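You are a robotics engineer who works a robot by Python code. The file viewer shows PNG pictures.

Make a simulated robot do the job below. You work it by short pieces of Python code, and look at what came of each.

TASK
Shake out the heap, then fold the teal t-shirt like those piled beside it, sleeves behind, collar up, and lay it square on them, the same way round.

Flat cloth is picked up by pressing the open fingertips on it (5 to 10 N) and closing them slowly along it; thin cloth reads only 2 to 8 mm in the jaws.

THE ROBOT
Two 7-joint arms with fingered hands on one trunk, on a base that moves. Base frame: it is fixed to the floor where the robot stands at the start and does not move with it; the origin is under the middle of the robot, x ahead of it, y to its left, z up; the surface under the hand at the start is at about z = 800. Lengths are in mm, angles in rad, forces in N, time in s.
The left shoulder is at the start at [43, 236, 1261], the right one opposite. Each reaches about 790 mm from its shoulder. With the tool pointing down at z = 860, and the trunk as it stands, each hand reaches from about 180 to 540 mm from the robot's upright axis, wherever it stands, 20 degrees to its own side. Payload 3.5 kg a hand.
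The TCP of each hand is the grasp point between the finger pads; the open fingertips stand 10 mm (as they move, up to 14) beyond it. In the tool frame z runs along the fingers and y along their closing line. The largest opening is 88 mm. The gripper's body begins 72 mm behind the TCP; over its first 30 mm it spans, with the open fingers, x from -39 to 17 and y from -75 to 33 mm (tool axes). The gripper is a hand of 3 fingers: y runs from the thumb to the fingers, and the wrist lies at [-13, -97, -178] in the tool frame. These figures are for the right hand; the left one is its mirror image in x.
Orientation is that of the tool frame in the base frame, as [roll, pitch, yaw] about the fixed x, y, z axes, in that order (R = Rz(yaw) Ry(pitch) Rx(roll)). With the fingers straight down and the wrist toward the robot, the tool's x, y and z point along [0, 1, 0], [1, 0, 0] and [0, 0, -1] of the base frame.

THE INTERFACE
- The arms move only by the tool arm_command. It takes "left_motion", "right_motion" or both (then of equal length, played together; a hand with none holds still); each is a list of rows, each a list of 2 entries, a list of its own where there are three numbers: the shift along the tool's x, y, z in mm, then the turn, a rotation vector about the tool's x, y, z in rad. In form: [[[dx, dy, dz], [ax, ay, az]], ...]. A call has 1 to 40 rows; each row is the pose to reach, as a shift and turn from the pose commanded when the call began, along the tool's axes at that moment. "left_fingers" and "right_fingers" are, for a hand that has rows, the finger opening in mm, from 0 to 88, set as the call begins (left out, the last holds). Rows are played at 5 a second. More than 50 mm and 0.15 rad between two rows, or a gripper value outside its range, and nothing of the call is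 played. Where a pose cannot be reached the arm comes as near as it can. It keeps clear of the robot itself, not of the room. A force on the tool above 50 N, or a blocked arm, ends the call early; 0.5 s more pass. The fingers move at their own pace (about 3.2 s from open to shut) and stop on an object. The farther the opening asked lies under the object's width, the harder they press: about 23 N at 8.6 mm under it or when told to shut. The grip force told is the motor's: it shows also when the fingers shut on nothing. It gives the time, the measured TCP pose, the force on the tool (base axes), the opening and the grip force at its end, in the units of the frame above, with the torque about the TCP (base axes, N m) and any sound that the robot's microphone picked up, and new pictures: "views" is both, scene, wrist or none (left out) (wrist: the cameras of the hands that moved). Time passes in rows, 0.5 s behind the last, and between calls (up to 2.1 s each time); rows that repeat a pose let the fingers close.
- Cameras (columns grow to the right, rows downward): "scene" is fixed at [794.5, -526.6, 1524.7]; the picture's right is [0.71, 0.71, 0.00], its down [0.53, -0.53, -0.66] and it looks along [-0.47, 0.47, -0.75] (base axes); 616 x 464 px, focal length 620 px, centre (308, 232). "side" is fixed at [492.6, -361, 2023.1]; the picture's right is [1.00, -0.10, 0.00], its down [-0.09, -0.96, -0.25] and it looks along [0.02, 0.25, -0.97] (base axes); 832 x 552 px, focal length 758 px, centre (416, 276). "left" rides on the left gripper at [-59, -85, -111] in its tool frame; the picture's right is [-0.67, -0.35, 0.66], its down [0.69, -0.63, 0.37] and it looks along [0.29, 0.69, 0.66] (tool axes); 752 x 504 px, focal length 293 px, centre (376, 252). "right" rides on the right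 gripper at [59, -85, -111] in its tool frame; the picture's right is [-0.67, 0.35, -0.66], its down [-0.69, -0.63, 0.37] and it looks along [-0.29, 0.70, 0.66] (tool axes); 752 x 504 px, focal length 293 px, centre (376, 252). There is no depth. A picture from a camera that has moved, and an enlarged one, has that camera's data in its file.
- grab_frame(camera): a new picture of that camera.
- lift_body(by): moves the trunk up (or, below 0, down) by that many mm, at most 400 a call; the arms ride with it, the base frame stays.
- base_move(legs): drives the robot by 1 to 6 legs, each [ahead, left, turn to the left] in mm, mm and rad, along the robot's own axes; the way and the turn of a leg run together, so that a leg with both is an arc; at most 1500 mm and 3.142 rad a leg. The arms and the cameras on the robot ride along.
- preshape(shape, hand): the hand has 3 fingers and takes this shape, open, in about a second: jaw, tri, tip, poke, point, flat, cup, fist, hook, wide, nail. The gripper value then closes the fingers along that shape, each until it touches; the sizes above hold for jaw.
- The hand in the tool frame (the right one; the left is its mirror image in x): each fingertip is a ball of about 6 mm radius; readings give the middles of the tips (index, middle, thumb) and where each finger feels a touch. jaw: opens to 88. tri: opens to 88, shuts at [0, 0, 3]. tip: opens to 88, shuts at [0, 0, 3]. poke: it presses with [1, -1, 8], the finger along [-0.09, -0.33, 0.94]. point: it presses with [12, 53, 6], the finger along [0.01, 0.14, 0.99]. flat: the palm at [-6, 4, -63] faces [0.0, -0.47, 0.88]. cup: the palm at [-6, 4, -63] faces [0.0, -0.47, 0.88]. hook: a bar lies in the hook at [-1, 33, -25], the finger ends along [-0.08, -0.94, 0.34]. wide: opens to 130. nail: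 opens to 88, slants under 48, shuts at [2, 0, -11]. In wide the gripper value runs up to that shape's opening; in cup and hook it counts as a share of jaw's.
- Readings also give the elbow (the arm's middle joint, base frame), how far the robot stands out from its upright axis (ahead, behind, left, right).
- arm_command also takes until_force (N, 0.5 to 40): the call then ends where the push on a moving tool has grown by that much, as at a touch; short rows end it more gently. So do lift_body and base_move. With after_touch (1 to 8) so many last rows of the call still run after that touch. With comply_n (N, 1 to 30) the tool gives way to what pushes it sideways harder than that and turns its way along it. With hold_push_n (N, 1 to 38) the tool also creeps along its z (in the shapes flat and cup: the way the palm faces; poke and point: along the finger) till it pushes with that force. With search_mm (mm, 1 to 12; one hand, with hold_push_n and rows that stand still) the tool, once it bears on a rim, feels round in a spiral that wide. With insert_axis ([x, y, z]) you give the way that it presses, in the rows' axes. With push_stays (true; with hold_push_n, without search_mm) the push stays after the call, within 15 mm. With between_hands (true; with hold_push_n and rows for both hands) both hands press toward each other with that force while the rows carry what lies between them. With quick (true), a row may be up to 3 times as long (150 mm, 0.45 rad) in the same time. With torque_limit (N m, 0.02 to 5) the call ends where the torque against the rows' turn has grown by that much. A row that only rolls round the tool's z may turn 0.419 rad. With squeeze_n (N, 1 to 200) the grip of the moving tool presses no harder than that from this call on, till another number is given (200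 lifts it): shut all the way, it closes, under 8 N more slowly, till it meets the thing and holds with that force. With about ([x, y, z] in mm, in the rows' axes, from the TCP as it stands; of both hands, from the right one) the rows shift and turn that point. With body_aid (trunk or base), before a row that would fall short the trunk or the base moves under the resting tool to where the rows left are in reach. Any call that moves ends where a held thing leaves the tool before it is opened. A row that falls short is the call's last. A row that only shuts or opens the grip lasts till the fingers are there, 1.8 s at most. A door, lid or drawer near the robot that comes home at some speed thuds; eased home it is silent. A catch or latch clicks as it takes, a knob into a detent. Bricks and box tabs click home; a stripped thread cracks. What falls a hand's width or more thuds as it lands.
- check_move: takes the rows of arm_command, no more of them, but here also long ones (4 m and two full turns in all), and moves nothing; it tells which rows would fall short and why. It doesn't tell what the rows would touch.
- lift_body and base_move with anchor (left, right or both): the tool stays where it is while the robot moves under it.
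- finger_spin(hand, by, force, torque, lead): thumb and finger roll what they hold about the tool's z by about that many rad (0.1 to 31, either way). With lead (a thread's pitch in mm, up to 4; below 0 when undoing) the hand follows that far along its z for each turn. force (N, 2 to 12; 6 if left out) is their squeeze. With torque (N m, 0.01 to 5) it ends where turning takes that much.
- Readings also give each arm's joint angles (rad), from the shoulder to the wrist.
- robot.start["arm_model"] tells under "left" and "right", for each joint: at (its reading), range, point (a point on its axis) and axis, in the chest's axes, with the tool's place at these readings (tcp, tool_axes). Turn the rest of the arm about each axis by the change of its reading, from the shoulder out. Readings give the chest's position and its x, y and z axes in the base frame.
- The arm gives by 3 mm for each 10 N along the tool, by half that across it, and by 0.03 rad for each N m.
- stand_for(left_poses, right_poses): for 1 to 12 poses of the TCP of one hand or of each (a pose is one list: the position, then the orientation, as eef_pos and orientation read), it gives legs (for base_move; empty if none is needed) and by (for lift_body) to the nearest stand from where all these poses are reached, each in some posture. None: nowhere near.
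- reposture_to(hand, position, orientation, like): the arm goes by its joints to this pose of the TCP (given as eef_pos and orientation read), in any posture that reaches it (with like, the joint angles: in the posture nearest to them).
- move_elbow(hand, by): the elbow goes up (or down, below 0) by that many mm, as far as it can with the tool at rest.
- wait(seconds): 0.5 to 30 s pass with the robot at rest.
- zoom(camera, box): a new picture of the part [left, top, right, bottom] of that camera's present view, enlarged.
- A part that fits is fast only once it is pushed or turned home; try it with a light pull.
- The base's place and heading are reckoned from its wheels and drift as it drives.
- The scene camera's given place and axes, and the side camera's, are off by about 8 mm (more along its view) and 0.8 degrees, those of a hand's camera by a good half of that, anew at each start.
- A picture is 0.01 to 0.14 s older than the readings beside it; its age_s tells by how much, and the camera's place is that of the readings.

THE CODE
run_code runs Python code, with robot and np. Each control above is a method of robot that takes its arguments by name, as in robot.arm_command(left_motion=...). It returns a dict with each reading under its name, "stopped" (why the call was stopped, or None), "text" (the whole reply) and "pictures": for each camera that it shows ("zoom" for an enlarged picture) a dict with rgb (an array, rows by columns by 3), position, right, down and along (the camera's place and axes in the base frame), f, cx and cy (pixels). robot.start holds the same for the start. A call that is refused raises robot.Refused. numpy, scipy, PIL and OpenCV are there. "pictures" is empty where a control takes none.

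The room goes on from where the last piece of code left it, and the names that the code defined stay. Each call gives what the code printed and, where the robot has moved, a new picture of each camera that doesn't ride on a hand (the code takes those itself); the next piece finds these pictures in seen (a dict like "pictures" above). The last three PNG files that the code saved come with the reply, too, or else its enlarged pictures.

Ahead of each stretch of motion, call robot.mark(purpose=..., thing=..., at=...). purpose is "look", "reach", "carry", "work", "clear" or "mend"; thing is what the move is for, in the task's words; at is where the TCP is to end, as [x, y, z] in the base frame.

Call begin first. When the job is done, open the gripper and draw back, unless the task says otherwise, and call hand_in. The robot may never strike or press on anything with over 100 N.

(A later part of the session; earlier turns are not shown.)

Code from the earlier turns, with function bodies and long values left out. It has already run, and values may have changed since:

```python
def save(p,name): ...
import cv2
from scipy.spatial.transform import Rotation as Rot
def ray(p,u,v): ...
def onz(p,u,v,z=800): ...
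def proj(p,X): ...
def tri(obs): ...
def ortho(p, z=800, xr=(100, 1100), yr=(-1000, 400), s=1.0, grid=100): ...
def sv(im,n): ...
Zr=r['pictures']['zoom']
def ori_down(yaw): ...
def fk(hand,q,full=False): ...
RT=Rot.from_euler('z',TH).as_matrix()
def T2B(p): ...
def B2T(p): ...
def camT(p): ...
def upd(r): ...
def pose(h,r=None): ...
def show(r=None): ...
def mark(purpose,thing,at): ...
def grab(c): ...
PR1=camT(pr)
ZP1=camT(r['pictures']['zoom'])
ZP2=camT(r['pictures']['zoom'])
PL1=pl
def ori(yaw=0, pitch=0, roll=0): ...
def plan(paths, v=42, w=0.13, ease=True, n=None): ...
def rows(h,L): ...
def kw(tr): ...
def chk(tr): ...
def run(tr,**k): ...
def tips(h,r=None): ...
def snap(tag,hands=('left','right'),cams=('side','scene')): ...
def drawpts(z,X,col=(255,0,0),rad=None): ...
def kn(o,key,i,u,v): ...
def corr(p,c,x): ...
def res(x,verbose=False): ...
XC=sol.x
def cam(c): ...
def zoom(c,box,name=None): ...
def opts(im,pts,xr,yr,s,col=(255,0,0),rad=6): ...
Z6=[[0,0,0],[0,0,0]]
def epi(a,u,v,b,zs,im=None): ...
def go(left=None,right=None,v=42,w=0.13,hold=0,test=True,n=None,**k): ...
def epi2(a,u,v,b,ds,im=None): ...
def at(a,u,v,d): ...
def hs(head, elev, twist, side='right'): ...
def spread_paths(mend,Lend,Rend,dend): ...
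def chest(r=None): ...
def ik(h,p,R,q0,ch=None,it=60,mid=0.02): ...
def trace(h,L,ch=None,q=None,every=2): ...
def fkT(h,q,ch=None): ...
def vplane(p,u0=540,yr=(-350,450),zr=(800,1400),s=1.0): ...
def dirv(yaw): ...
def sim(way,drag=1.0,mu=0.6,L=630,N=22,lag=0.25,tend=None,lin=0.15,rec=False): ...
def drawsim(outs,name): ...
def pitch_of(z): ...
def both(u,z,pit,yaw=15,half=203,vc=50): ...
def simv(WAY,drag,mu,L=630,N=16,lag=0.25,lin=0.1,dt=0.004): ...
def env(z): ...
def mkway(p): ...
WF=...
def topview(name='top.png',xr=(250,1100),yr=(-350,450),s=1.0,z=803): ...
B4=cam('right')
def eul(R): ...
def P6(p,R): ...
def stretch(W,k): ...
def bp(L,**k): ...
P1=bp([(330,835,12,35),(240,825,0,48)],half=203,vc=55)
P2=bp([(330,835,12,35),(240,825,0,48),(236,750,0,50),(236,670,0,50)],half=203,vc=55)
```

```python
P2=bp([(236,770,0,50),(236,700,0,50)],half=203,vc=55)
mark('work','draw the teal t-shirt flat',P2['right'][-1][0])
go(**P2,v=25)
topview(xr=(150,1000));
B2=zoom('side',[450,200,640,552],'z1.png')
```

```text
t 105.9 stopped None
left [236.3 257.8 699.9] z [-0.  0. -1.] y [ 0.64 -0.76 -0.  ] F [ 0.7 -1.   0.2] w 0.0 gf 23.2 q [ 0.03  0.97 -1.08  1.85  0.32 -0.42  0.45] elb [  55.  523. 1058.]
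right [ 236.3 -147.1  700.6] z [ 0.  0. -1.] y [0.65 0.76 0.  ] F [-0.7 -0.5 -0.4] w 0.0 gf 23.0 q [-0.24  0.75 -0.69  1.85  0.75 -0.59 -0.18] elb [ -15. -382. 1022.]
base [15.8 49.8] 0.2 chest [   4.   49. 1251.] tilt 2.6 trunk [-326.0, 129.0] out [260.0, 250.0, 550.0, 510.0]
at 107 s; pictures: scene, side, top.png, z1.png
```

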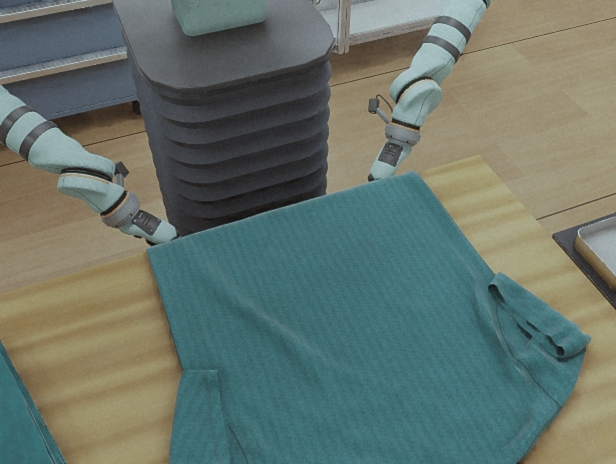

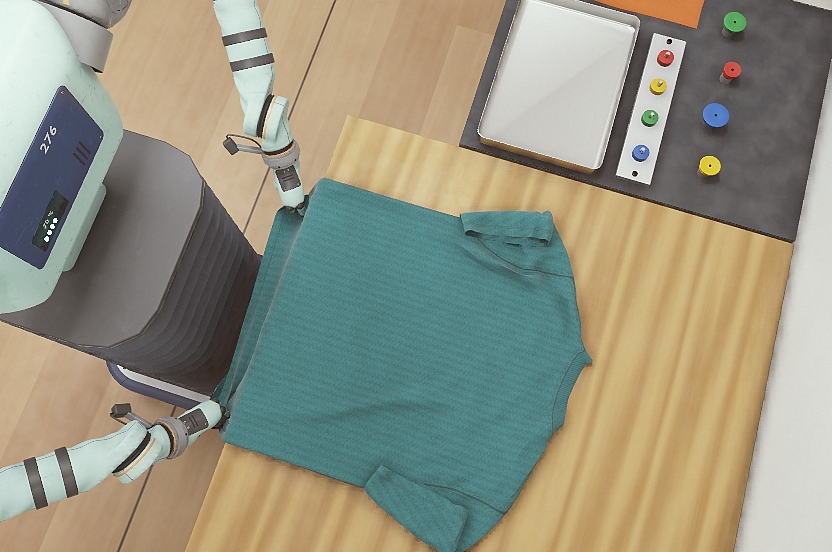

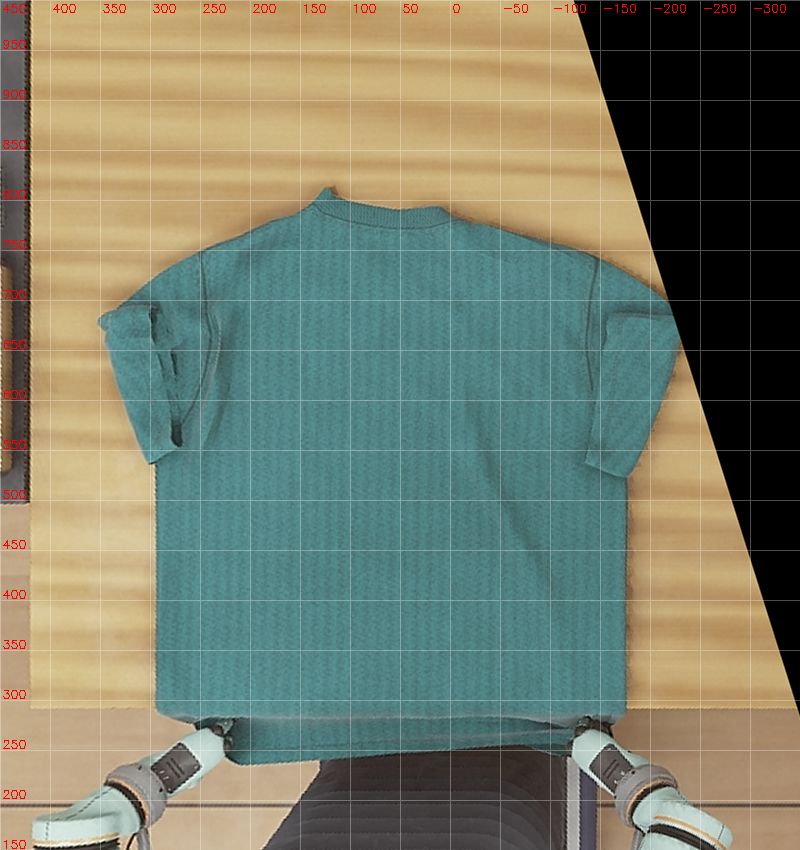

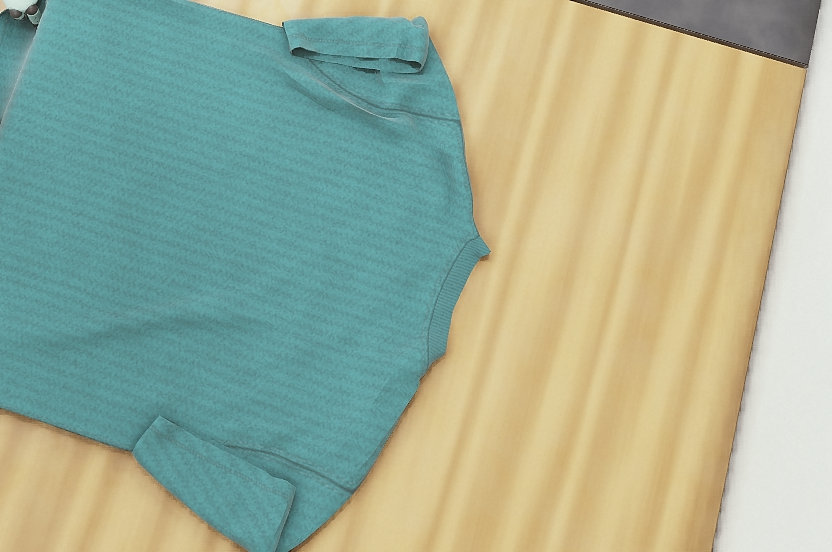

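```python
pr=cam('right'); save(pr,'right.png')
zP1=corr(ZP1,'right',XC); zP2=corr(ZP2,'right',XC); pl1=corr(PL1,'left',XC); zr0=corr(camT(Zr),'right',XC); pr1=corr(PR1,'right',XC)
sv(cv2.resize(np.asarray(PL1['rgb']).astype(np.uint8)[0:90,640:752],None,fx=6,fy=6,interpolation=cv2.INTER_CUBIC),'z1.png')
Bp=zoom('scene',[0,325,90,464],'z2.png')
print(tri([(zP2,252,97),(pl1,680,32)]))
for z in [840,850,860]:
    print(z,[onz(zP1,*uv,z).round() [:2] for uv in [(257,444),(516,480),(622,400),(160,275),(600,98)]],onz(zP2,252,97,z).round()[:2],onz(zr0,650,410,z).round()[:2],onz(zr0,415,113,z).round()[:2])
```

```text
(array([ 689.08420783, -316.8089967 ,  849.42398716]), [np.float64(2.271088932771053), np.float64(2.271088932771042)])
840 [array([ 360., -473.]), array([ 402., -614.]), array([ 461., -689.]), array([ 384., -413.]), array([ 593., -656.])] [ 699. -319.] [ 772. -605.] [ 720. -388.]
850 [array([ 358., -464.]), array([ 399., -600.]), array([ 455., -672.]), array([ 381., -405.]), array([ 582., -640.])] [ 685. -315.] [ 758. -588.] [ 707. -379.]
860 [array([ 355., -454.]), array([ 395., -586.]), array([ 449., -655.]), array([ 378., -397.]), array([ 572., -624.])] [ 671. -310.] [ 743. -572.] [ 695. -370.]
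at 107 s; pictures: right.png, z1.png, z2.png
```

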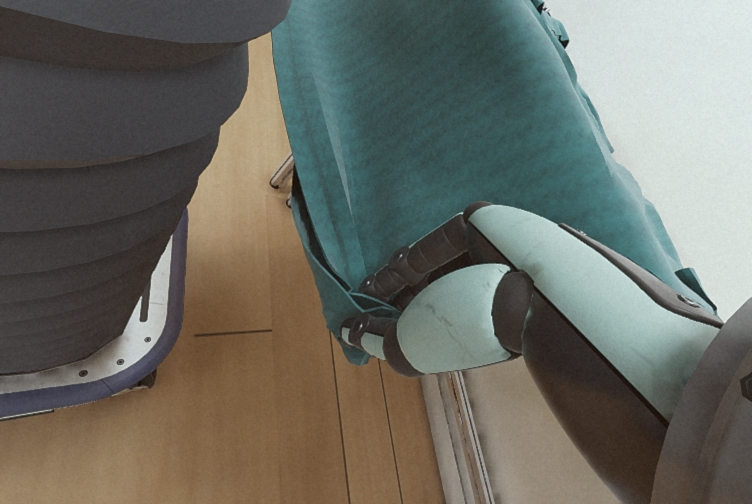

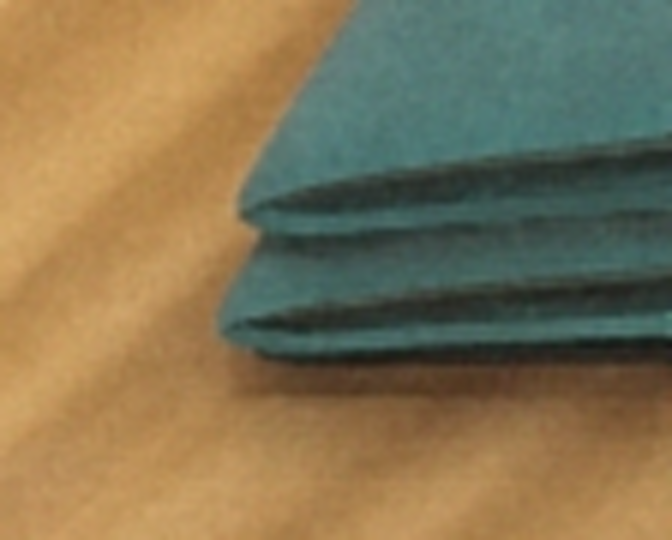

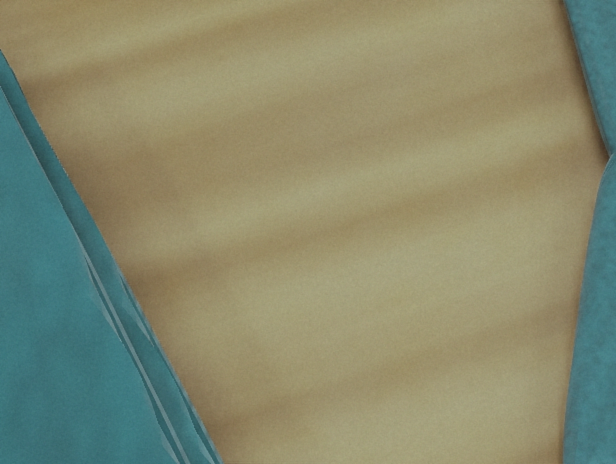

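```python
def sf(L,R):
    t=robot.stand_for(**({'left_poses':[P6(*x) for x in L]} if L else {}),**({'right_poses':[P6(*x) for x in R]} if R else {}))['text']; return t.replace('\n',' ')
print('pull',sf([([740,245,810],ori(0,0)),([900,245,815],ori(0,20))],[([735,-135,810],ori(0,0)),([895,-135,815],ori(0,20))]))
for un in [340,400,460]:
    print('left side',un,sf([([820,335,810],ori(-60,0)),([820,200,930],ori(-60,0)),([820,65,825],ori(-60,0))],[([un,285,810],ori(80,0)),([un,200,890],ori(80,0)),([un,115,820],ori(80,0))]))
    print('left side b',un,sf([([820,335,810],ori(-30,0)),([820,65,825],ori(-30,0))],[([un,285,810],ori(60,0)),([un,115,820],ori(60,0))]))
print('overhang left side',sf([([670,335,810],ori(-70,0)),([670,65,825],ori(-70,0))],[([320,285,810],ori(80,0)),([320,115,820],ori(80,0))]))
print('sleeves sym',sf([([820,335,810],ori(-45,0)),([820,65,825],ori(-45,0))],[([820,-215,810],ori(45,0))]))
```

```text
pull legs: [[150.0, 0.0, 0.0]] by: -200.0
left side 340 legs: [[75.0, 225.0, 0.0], [0.0, 0.0, -1.047]] by: -200.0
left side b 340 legs: [[75.0, 300.0, 0.0], [0.0, 0.0, -1.047]] by: -200.0
left side 400 legs: [[150.0, 225.0, 0.0], [0.0, 0.0, -0.524]] by: -200.0
left side b 400 legs: [[75.0, 150.0, 0.0], [0.0, 0.0, -0.524]] by: -200.0
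left side 460 legs: [[150.0, 75.0, 0.0], [0.0, 0.0, -0.262]] by: -200.0
left side b 460 legs: [[150.0, 150.0, 0.0], [0.0, 0.0, -0.524]] by: -200.0
overhang left side legs: [[75.0, 75.0, 0.0], [0.0, 0.0, -0.524]] by: -100.0
sleeves sym legs: [[150.0, -75.0, 0.0]] by: -200.0
at 107 s; pictures: scene, side
```

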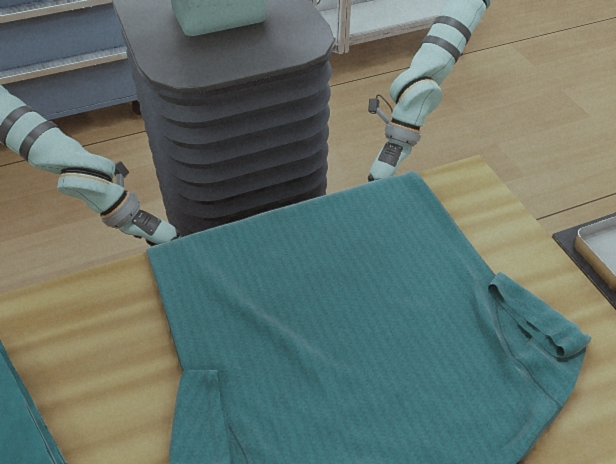

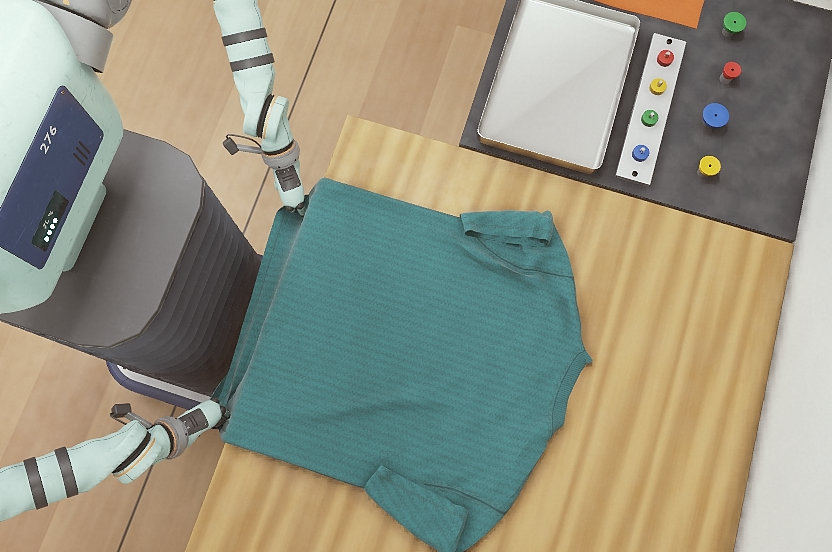

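```python
pl,Rl=pose('left'); pr,Rr=pose('right')
mark('clear','hem of the teal t-shirt',pr+[-10,-60,60])
Lo=[(pl+[0,0,1],Rl),(pl+[0,1,3],Rl),(pl+[0,3,6],Rl),(pl+[-2,12,14],Rl)]
Ro=[(pr+[0,0,1],Rr),(pr+[0,-1,3],Rr),(pr+[0,-3,6],Rr),(pr+[-2,-12,14],Rr)]
Lp=[([225,320,770],ori(-50)),([235,330,890],ori(-42)),([400,290,1030],ori(-20,5)),([600,235,1090],ori(-5,10))]
Rp=[([225,-210,770],ori(50)),([235,-220,890],ori(42)),([400,-180,1030],ori(20,5)),([600,-115,1090],ori(5,10))]
tr=plan({'left':[Lo[-1]]+Lp,'right':[Ro[-1]]+Rp},v=45)
tr={'left':Lo+tr['left'][1:],'right':Ro+tr['right'][1:]}
c=chk(tr); print(c,len(tr['left'])); assert 'short' not in c
r=run(tr,left_fingers=50,right_fingers=50); show()
PRa=cam('right'); save(PRa,'right.png'); PLa=cam('left'); save(PLa,'left.png')
```

```text
left hand would fall short: row 10, 11, 12 (row 10: joint 4 at its end (1 is at the shoulder); short by 23.0 mm and 0.035 rad; another posture of the arm reaches the last pose; with body_aid the robot looks for a place from which the rows are in reach) | right hand would fall short: row 10, 11, 12, 13 (row 10: joint 4 at its end (1 is at the shoulder); short by 43.0 mm and 0.087 rad; another posture of the arm reaches the last pose; with body_aid the robot looks for a place from which the rows are in reach) 19
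Traceback (most recent call last):
  File "code70", line 10, in <module>
    c=chk(tr); print(c,len(tr['left'])); assert 'short' not in c
                                                ^^^^^^^^^^^^^^^^
AssertionError
at 107 s; pictures: scene, side
```

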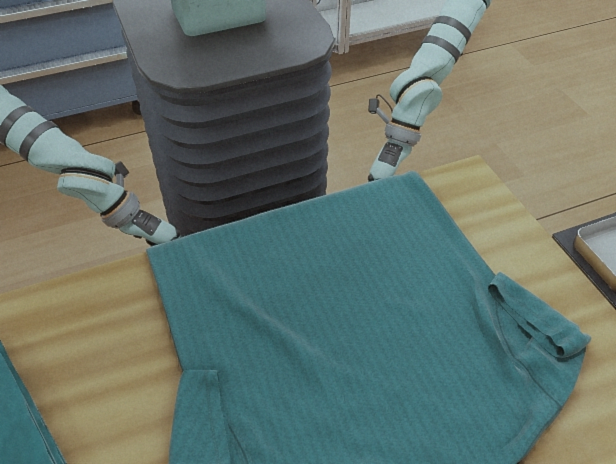

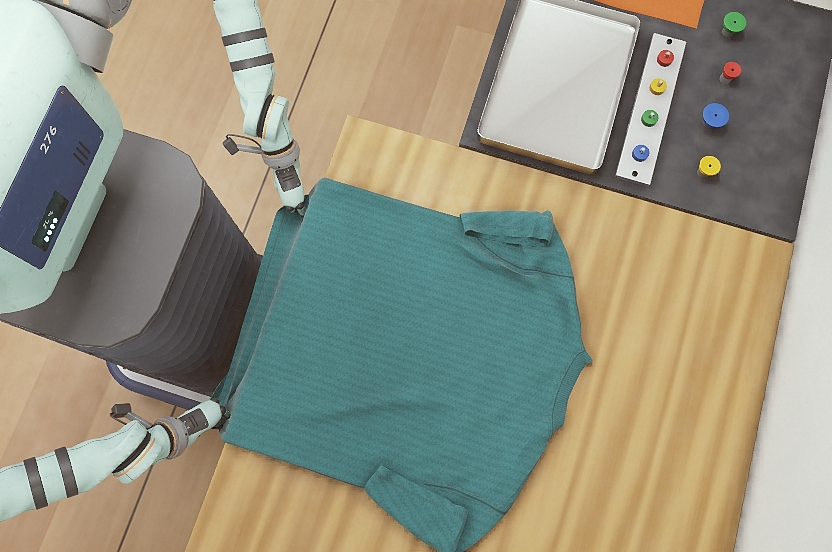

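```python
Lp=[([228,320,770],ori(-50)),([255,330,850],ori(-45)),([420,290,950],ori(-22,3)),([610,230,1060],ori(-5,10))]
Rp=[([228,-210,770],ori(50)),([255,-220,850],ori(45)),([420,-180,950],ori(22,3)),([610,-110,1060],ori(5,10))]
tr=plan({'left':[Lo[-1]]+Lp,'right':[Ro[-1]]+Rp},v=45)
tr={'left':Lo+tr['left'][1:],'right':Ro+tr['right'][1:]}
c=chk(tr); print(c,len(tr['left'])); assert 'short' not in c
print([np.round(p) for p,R in tr['left'][3:10]])
mark('clear','hem of the teal t-shirt',Rp[-1][0])
r=run(tr,left_fingers=50,right_fingers=50); show()
PRa=cam('right'); save(PRa,'right.png'); PLa=cam('left'); save(PLa,'left.png')
```

```text
every row is in reach 18
[array([234., 270., 714.]), array([230., 304., 746.]), array([229., 323., 784.]), array([242., 329., 825.]), array([264., 329., 862.]), array([298., 323., 889.]), array([336., 313., 909.])]
t 111.4 stopped None
left [ 609.7  229.7 1060.4] z [ 0.17 -0.02 -0.99] y [ 0.98 -0.09  0.17] F [ 1.6  1.3 -1.1] w 48.6 gf 0.0 q [ 1.    0.87 -0.79  1.73  1.09 -1.45  1.3 ] elb [ 291.  462. 1170.]
right [ 610.6 -109.7 1059.9] z [ 0.18  0.01 -0.98] y [0.98 0.09 0.18] F [-0.3  0.6 -0.8] w 49.1 gf 0.1 q [ 0.86  0.6  -0.49  1.71  0.97 -1.69  1.17] elb [ 291. -312. 1103.]
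base [15.8 49.8] 0.2 chest [   7.   49. 1250.] tilt 2.8 trunk [-326.0, 129.0] out [640.0, 250.0, 490.0, 440.0]
at 111 s; pictures: scene, side, right.png, left.png
```

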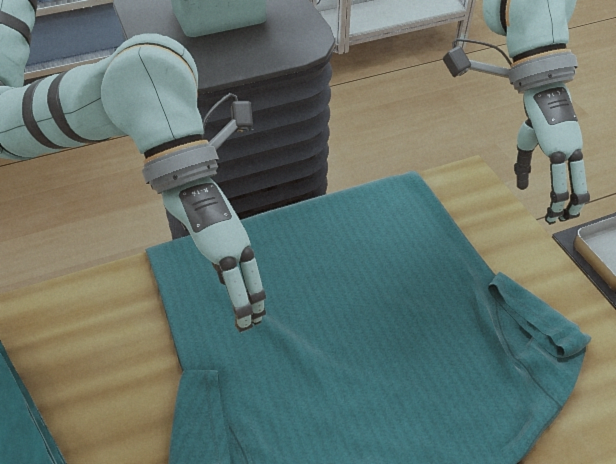

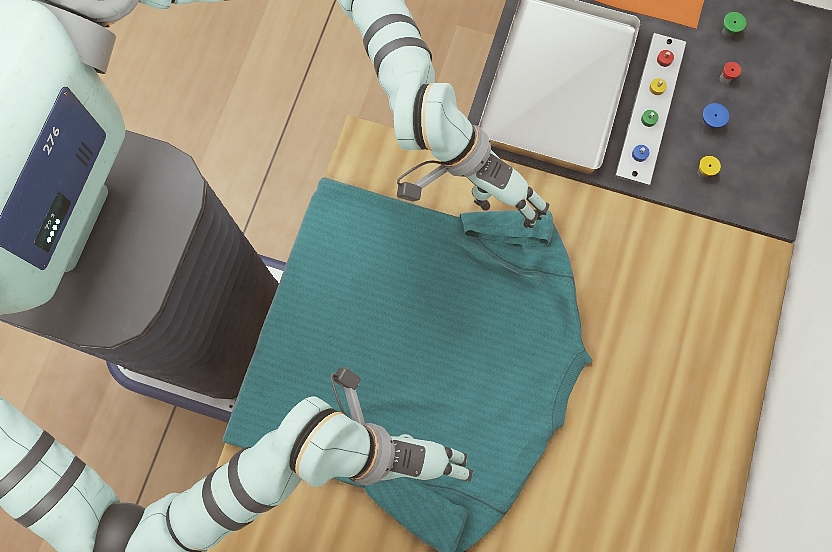

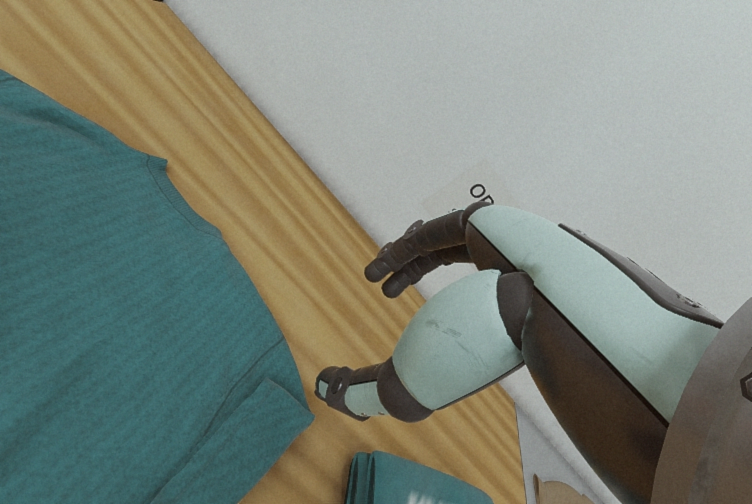

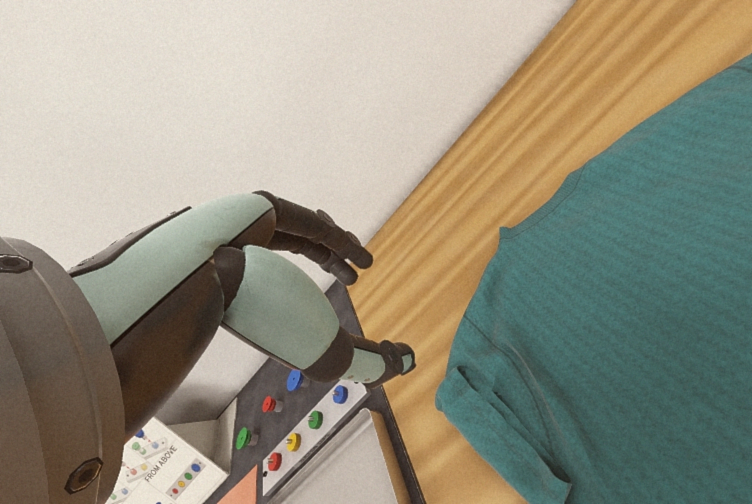

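```python
ZP3=zoom('right',[330,420,560,504])
mark('reach','shoulders of the teal t-shirt',[610,-110,900])
r=upd(robot.lift_body(by=-160)); show()
CH=[(0,chest(robot.start)),(-160,chest())]
save(ZP3,'z1.png')
```

```text
t 113.9 stopped None
left [609.8 230.2 902.2] z [ 0.17 -0.02 -0.98] y [ 0.98 -0.09  0.17] F [ 1.8  1.5 -1.4] w 48.6 gf 0.1 q [ 1.02  0.92 -0.6   1.98  1.14 -1.68  1.4 ] elb [323. 476. 974.]
right [ 610.4 -110.3  901.3] z [ 0.18  0.02 -0.98] y [0.98 0.09 0.18] F [-0.6  0.5 -0.6] w 49.1 gf 0.1 q [ 0.89  0.58 -0.33  1.96  1.03 -1.96  1.26] elb [ 321. -308.  898.]
base [15.8 49.8] 0.2 chest [  59.   50. 1084.] tilt 12.8 trunk [-166.0, 289.0] out [640.0, 250.0, 500.0, 430.0]
at 114 s; pictures: scene, side, z1.png
```

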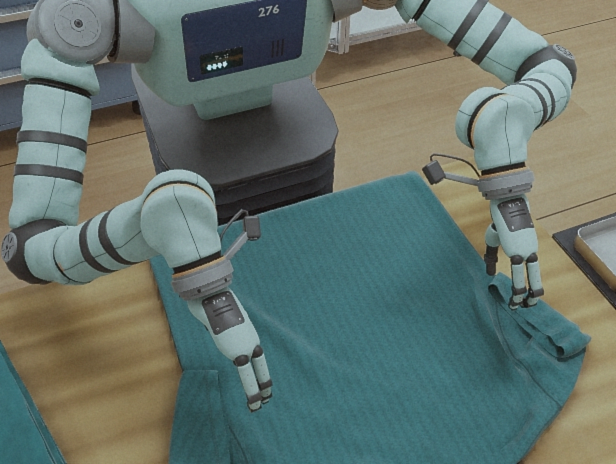

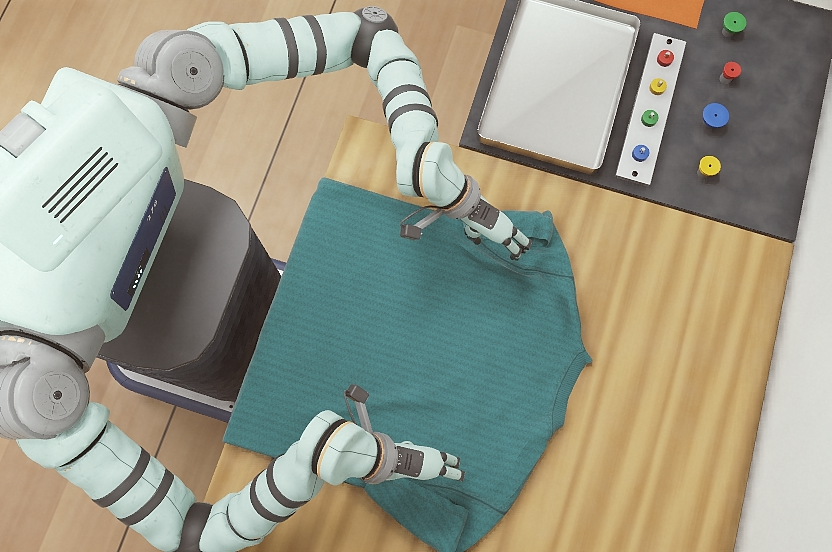

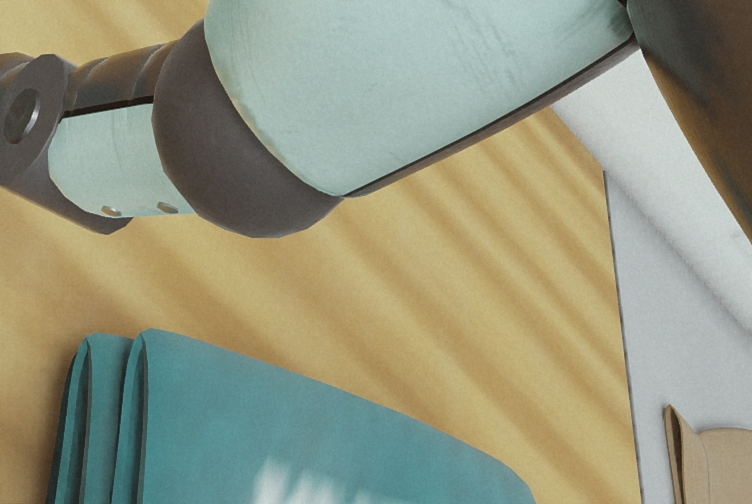

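```python
mark('reach','shoulders of the teal t-shirt',[610,-110,900])
r=upd(robot.move_elbow(hand='right',by=150)); 
r=upd(robot.move_elbow(hand='left',by=75)); show()
print(tri([(ZP3,148,328),(zP2,252,97)]),tri([(ZP3,148,328),(pl1,680,34)]),tri([(ZP3,525,480),(zr0,650,410)]))
```

```text
t 116.2 stopped None
left [610.7 229.5 900.2] z [ 0.17 -0.02 -0.98] y [ 0.98 -0.09  0.17] F [ 0.5  1.5 -0.2] w 48.6 gf 0.1 q [ 1.25  1.11 -0.95  1.99  1.15 -1.46  1.54] elb [ 329.  496. 1045.]
right [ 611.4 -110.3  899.2] z [ 0.17  0.02 -0.98] y [0.98 0.09 0.17] F [-0.2  1.  -0.3] w 49.1 gf 0.0 q [ 1.28  1.06 -0.98  1.98  1.14 -1.5   1.6 ] elb [ 342. -385. 1043.]
base [15.8 49.8] 0.2 chest [  60.   49. 1084.] tilt 12.9 trunk [-166.0, 289.0] out [640.0, 250.0, 510.0, 500.0]
(array([ 685.14013999, -314.81993533,  850.43472661]), [np.float64(0.491957995436088), np.float64(0.49195799543595875)]) (array([ 676.77918423, -302.75689156,  865.76097043]), [np.float64(0.2532732828794986), np.float64(0.25327328287927947)]) (array([ 764.91820709, -594.91687759,  842.38771523]), [np.float64(3.1324527205445634), np.float64(3.1324527205446135)])
at 116 s; pictures: scene, side
```

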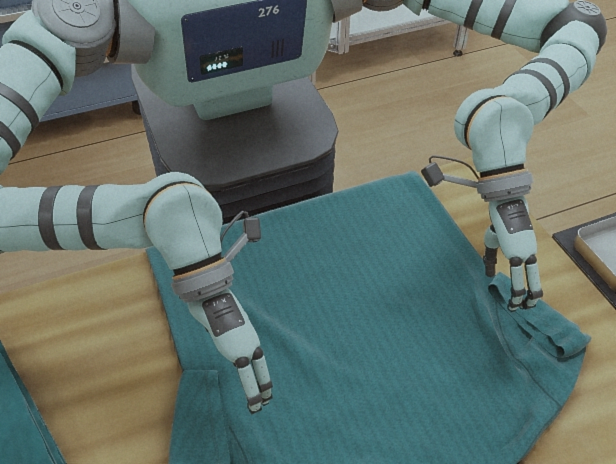

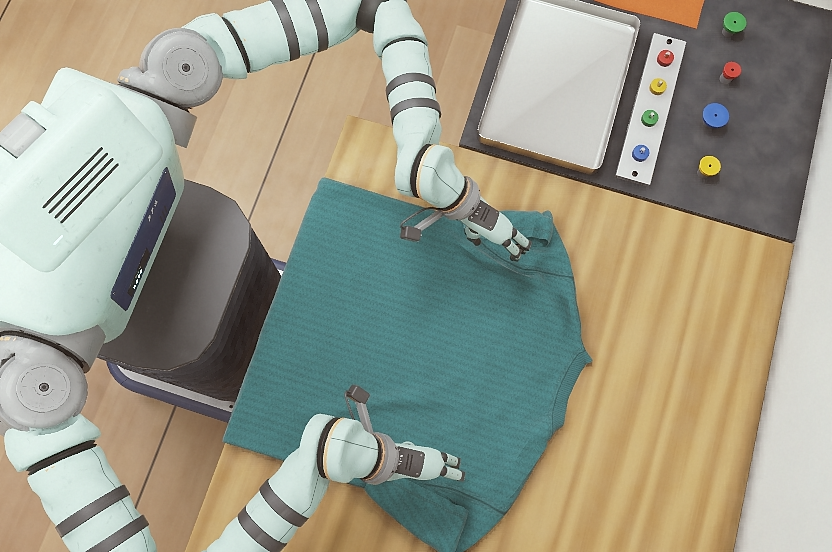

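```python
def maxreach(h,v,z,R,lo=600,hi=1050):
    while hi-lo>8:
        m=(lo+hi)/2
        if 'short' in chk({h:[([m,v,z],R)]}): hi=m
        else: lo=m
    return round(lo)
for pit in [0,15,30,45]:
    print(pit,maxreach('left',200,812,ori(0,pit)),maxreach('right',-85,812,ori(0,pit)))
Z1=zoom('scene',[130,80,360,260],'z1.png'); Z2=zoom('side',[150,170,330,420],'z2.png')
```

```text
0 790 790
15 825 825
30 853 853
45 853 853
at 116 s; pictures: scene, side, z1.png, z2.png
```

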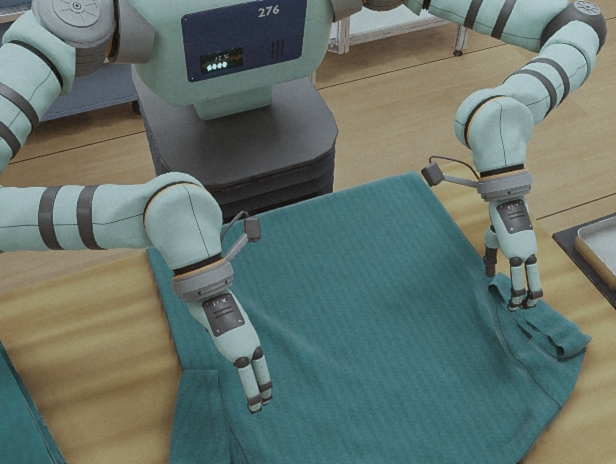

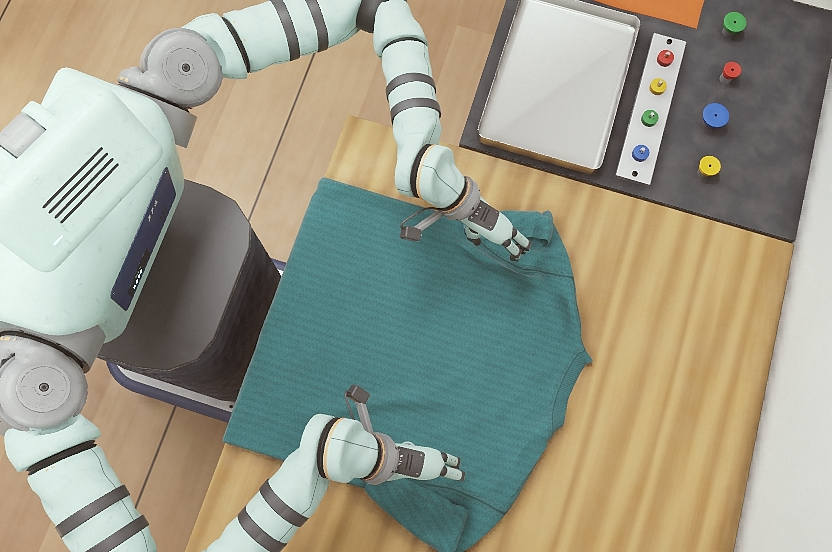

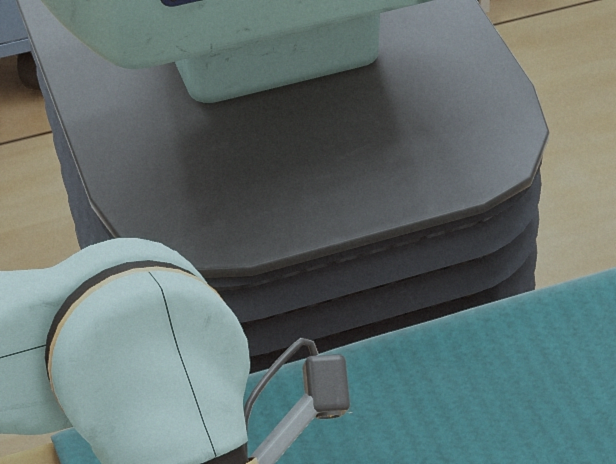

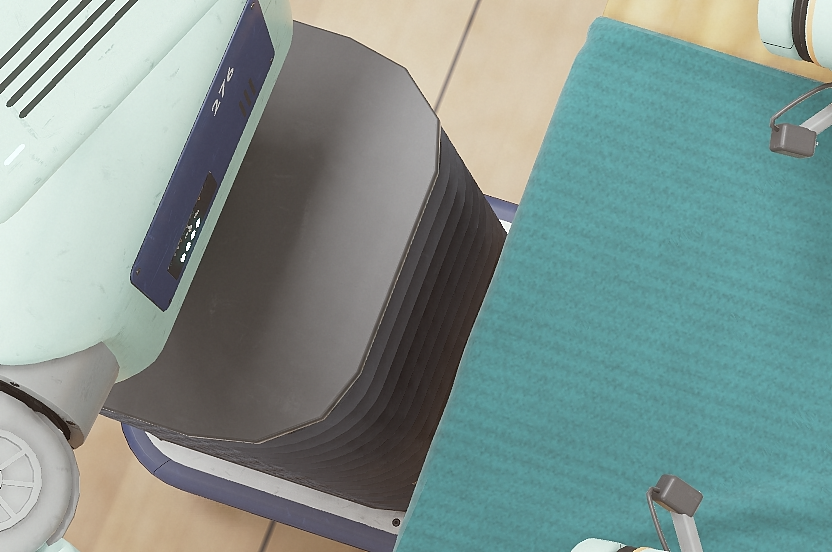

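```python
print(tri([(Z1,548,133),(Z2,439,121)]),tri([(Z1,529,178),(Z2,438,170)]),tri([(Z1,477,205),(Z2,413,228)]))
print(tri([(Z1,249,270),(Z2,359,373)]),tri([(Z1,90,197),(Z2,258,442)]))
for uv in [(438,170),(359,373),(413,228),(323,419)]: print(onz(Z2,*uv,830).round())
```

```text
(array([229.82873968, 161.85727065, 882.49659897]), [np.float64(7.641273042634038), np.float64(7.641273042633978)]) (array([236.44395777, 139.26066038, 856.97823458]), [np.float64(14.445955608299695), np.float64(14.4459556082997)]) (array([231.72556302,  99.97754612, 842.82724307]), [np.float64(19.385162995906324), np.float64(19.38516299590631)])
(array([222.5795487 , -30.38574954, 826.83658163]), [np.float64(0.8691620198183336), np.float64(0.8691620198183442)]) (array([ 194.83012518, -107.69155392,  892.89678044]), [np.float64(7.230743330184888), np.float64(7.230743330184871)])
[224. 131. 830.]
[224. -30. 830.]
[222.  84. 830.]
[211. -69. 830.]
at 116 s; pictures: none, as the robot has not moved
```

```python
mark('reach','shoulders of the teal t-shirt',[610,-110,900])
r=upd(robot.lift_body(by=-110,anchor='both')); show()
CH.append((-270,chest()))
for pit in [0,15,30]:
    print(pit,maxreach('left',200,812,ori(0,pit)),maxreach('right',-85,812,ori(0,pit)))
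Z1=zoom('scene',[100,40,400,280],'z1.png'); Z2=zoom('side',[130,150,350,440],'z2.png')
```

```text
t 118.5 stopped None
left [610.2 229.5 901.3] z [ 0.17 -0.02 -0.98] y [ 0.98 -0.09  0.17] F [ 1.2  1.7 -0.6] w 48.6 gf 0.1 q [ 1.68  1.33 -0.79  2.16  1.64 -1.78  1.68] elb [374. 509. 983.]
right [ 610.9 -110.4  900.8] z [ 0.18  0.01 -0.98] y [0.98 0.09 0.18] F [-0.8 -0.1 -1. ] w 49.1 gf 0.0 q [ 1.72  1.26 -0.82  2.16  1.64 -1.84  1.75] elb [ 390. -395.  981.]
base [15.8 49.8] 0.2 chest [117.  50. 954.] tilt 24.2 trunk [-56.0, 399.0] out [640.0, 250.0, 530.0, 510.0]
0 860 853
15 902 902
30 930 930
at 119 s; pictures: scene, side, z1.png, z2.png
```

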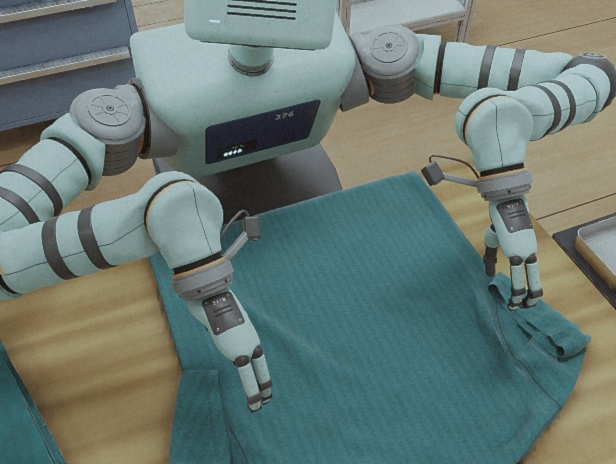

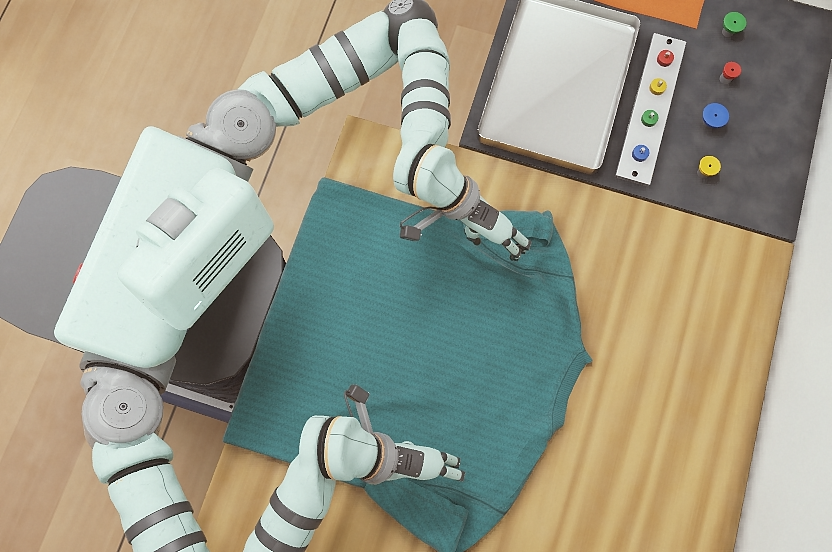

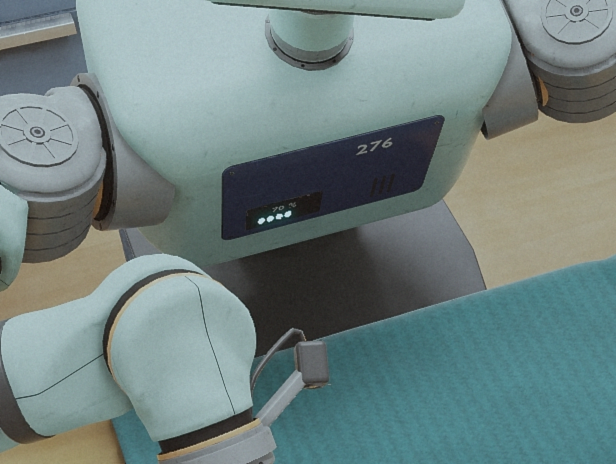

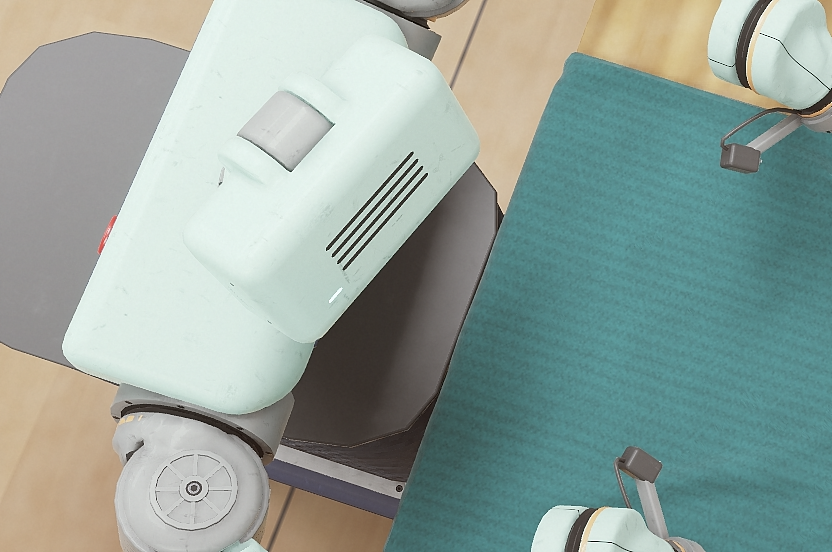

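```python
print('plate',onz(Z2,497,215,718).round(),onz(Z2,440,390,718).round())
_tz=[-270,-160,0]; _cu=[117-15.8,59-15.8,6-15.8]; _cz=[954,1084,1250]; _tl=[24.2,12.8,2.7]
def chest_at(tz,bu=15.8,bv=49.8,phi=0):
    f=lambda a:np.polyval(np.polyfit(_tz,a,2),tz)
    Rz=Rot.from_euler('z',phi,degrees=True).as_matrix()
    return np.array([bu,bv,0])+Rz@[f(_cu),0,f(_cz)], Rz@Rot.from_euler('y',f(_tl),degrees=True).as_matrix()
def emu(paths,ch):
    c0,C0=chest(); c1,C1=ch; M=C0@C1.T
    return chk({h:[(c0+M@(np.array(p,float)-c1),M@R) for p,R in L] for h,L in paths.items()})
import re
def brief(c): return 'ok' if 'short' not in c else ' / '.join(re.sub(r'; (another|no clear|the last pose|with body).*','',x)[:120] for x in c.split(' | '))
for tz in [-270,-220,-180]:
  for un,uf,yl,yr_ in [(330,780,-45,75),(370,780,-45,75),(420,780,-45,75),(330,740,-40,70)]:
    L=[([uf,335,870],ori(yl)),([uf,335,810],ori(yl)),([uf,200,930],ori(yl)),([uf,70,825],ori(yl))]
    R_=[([un+40,200,900],ori(yr_-15)),([un,285,810],ori(yr_)),([un,200,890],ori(yr_)),([un,115,820],ori(yr_))]
    print(tz,un,uf,brief(emu({'left':L,'right':R_},chest_at(tz))))
```

```text
plate [255. 146. 718.] [263. -26. 718.]
-270 330 780 right hand would fall short: row 1, 3, 4 (row 1: the arm would meet the robot's body; short by 49.0 mm and 0.122 rad
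-270 370 780 ok
-270 420 780 ok
-270 330 740 right hand would fall short: row 1, 2, 3, 4 (row 1: the arm would meet the robot's body; short by 61.0 mm and 0.14 rad
-220 330 780 ok
-220 370 780 ok
-220 420 780 ok
-220 330 740 ok
-180 330 780 left hand would fall short: row 1, 2, 3, 4 (row 1: the arm is stretched; short by 18.0 mm and 0.035 rad
-180 370 780 left hand would fall short: row 1, 2, 3, 4 (row 1: the arm is stretched; short by 17.0 mm and 0.035 rad
-180 420 780 left hand would fall short: row 1, 2, 3, 4 (row 1: the arm is stretched; short by 17.0 mm and 0.035 rad
-180 330 740 ok
at 119 s; pictures: scene, side
```

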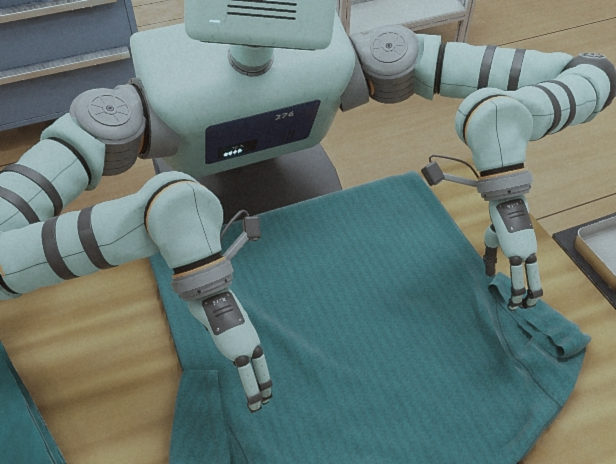

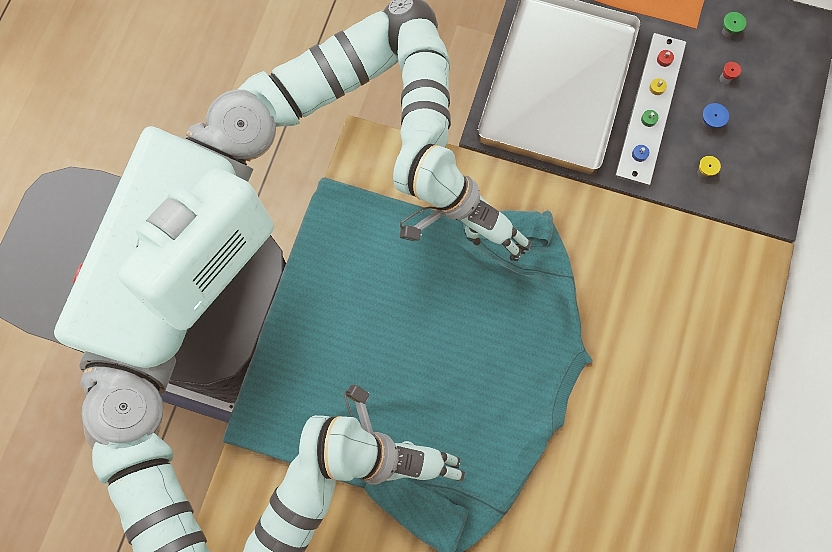

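```python
im=ortho(cam('side'),z=804,xr=(680,840),yr=(-180,300),s=2.2,grid=20)
GL=np.array([755,205,812.]); GR=np.array([748,-88,812.])
RLg,RRg=ori(8),ori(-8)
def tipsat(h,p,R,w):
    a=w/2+6; s=-1 if h=='left' else 1
    return np.array([[5*s,a,2],[-9*s,a,2],[0,-a,2]])@R.T+p
for h,G,R in [('left',GL,RLg),('right',GR,RRg)]: opts(im,tipsat(h,G,R,46),(680,840),(-180,300),2.2)
sv(im,'z1.png')
```

```text
at 119 s; pictures: z1.png
```

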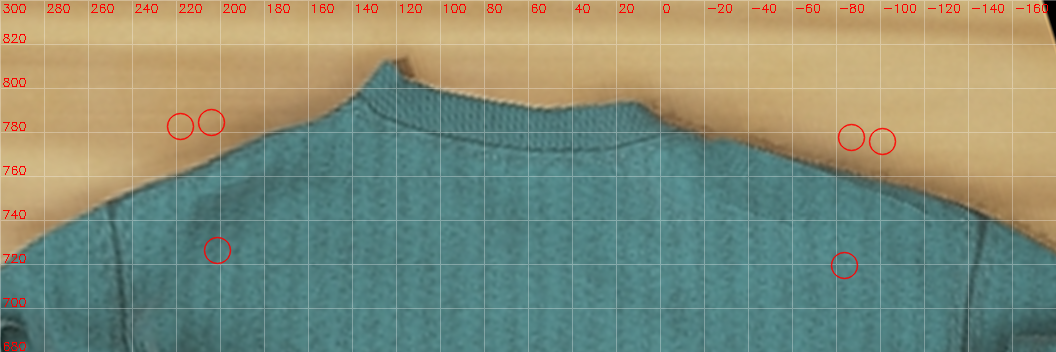

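```python
GL=np.array([755,203,812.]); GR=np.array([744,-98,812.])
mark('reach','shoulders of the teal t-shirt',GR)
go(left=[(GL+[-12,2,45],ori(6)),(GL,RLg)],right=[(GR+[-12,-2,45],ori(-6)),(GR,RRg)],v=32,left_fingers=46,right_fingers=46)
def pinch(hands=('left','right'),n=8,push=5):
    k={}
    for h in hands: k[h+'_motion']=[Z6]*n; k[h+'_fingers']=0
    r=upd(robot.arm_command(hold_push_n=push,**k)); show(); return r
mark('work','shoulders of the teal t-shirt',GR)
pinch()
B3=zoom('right',[230,180,490,420],'z2.png')
B4=zoom('left',[270,180,530,420],'z3.png')
```

```text
t 121.3 stopped None
left [754.9 204.3 811.6] z [ 0. -0. -1.] y [ 0.99  0.14 -0.  ] F [ 0.7  2.9 -2. ] w 46.2 gf 0.0 q [ 1.73  0.87 -0.96  1.41  1.44 -1.72  1.53] elb [452. 403. 935.]
right [744.5 -98.1 811.1] z [-0. -0. -1.] y [ 0.99 -0.14 -0.  ] F [-0.6 -0.2  0.8] w 46.2 gf 0.0 q [ 1.73  0.88 -0.96  1.46  1.45 -1.76  1.58] elb [ 453. -305.  935.]
base [15.8 49.8] 0.2 chest [117.  50. 954.] tilt 24.2 trunk [-56.0, 399.0] out [790.0, 250.0, 430.0, 430.0]
t 125.9 stopped None
left [754.  203.6 810.9] z [ 0. -0. -1.] y [ 0.99  0.14 -0.  ] F [1.4 1.9 4. ] w 0.0 gf 23.2 q [ 1.73  0.87 -0.96  1.4   1.43 -1.72  1.53] elb [453. 402. 934.]
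right [743.5 -97.9 811. ] z [-0. -0. -1.] y [ 0.99 -0.14 -0.  ] F [-2.2 -0.3  5.5] w 0.0 gf 22.9 q [ 1.72  0.88 -0.96  1.46  1.45 -1.76  1.58] elb [ 452. -305.  934.]
base [15.8 49.8] 0.2 chest [116.  49. 954.] tilt 24.1 trunk [-56.0, 399.0] out [770.0, 250.0, 430.0, 430.0]
at 126 s; pictures: scene, side, z2.png, z3.png
```

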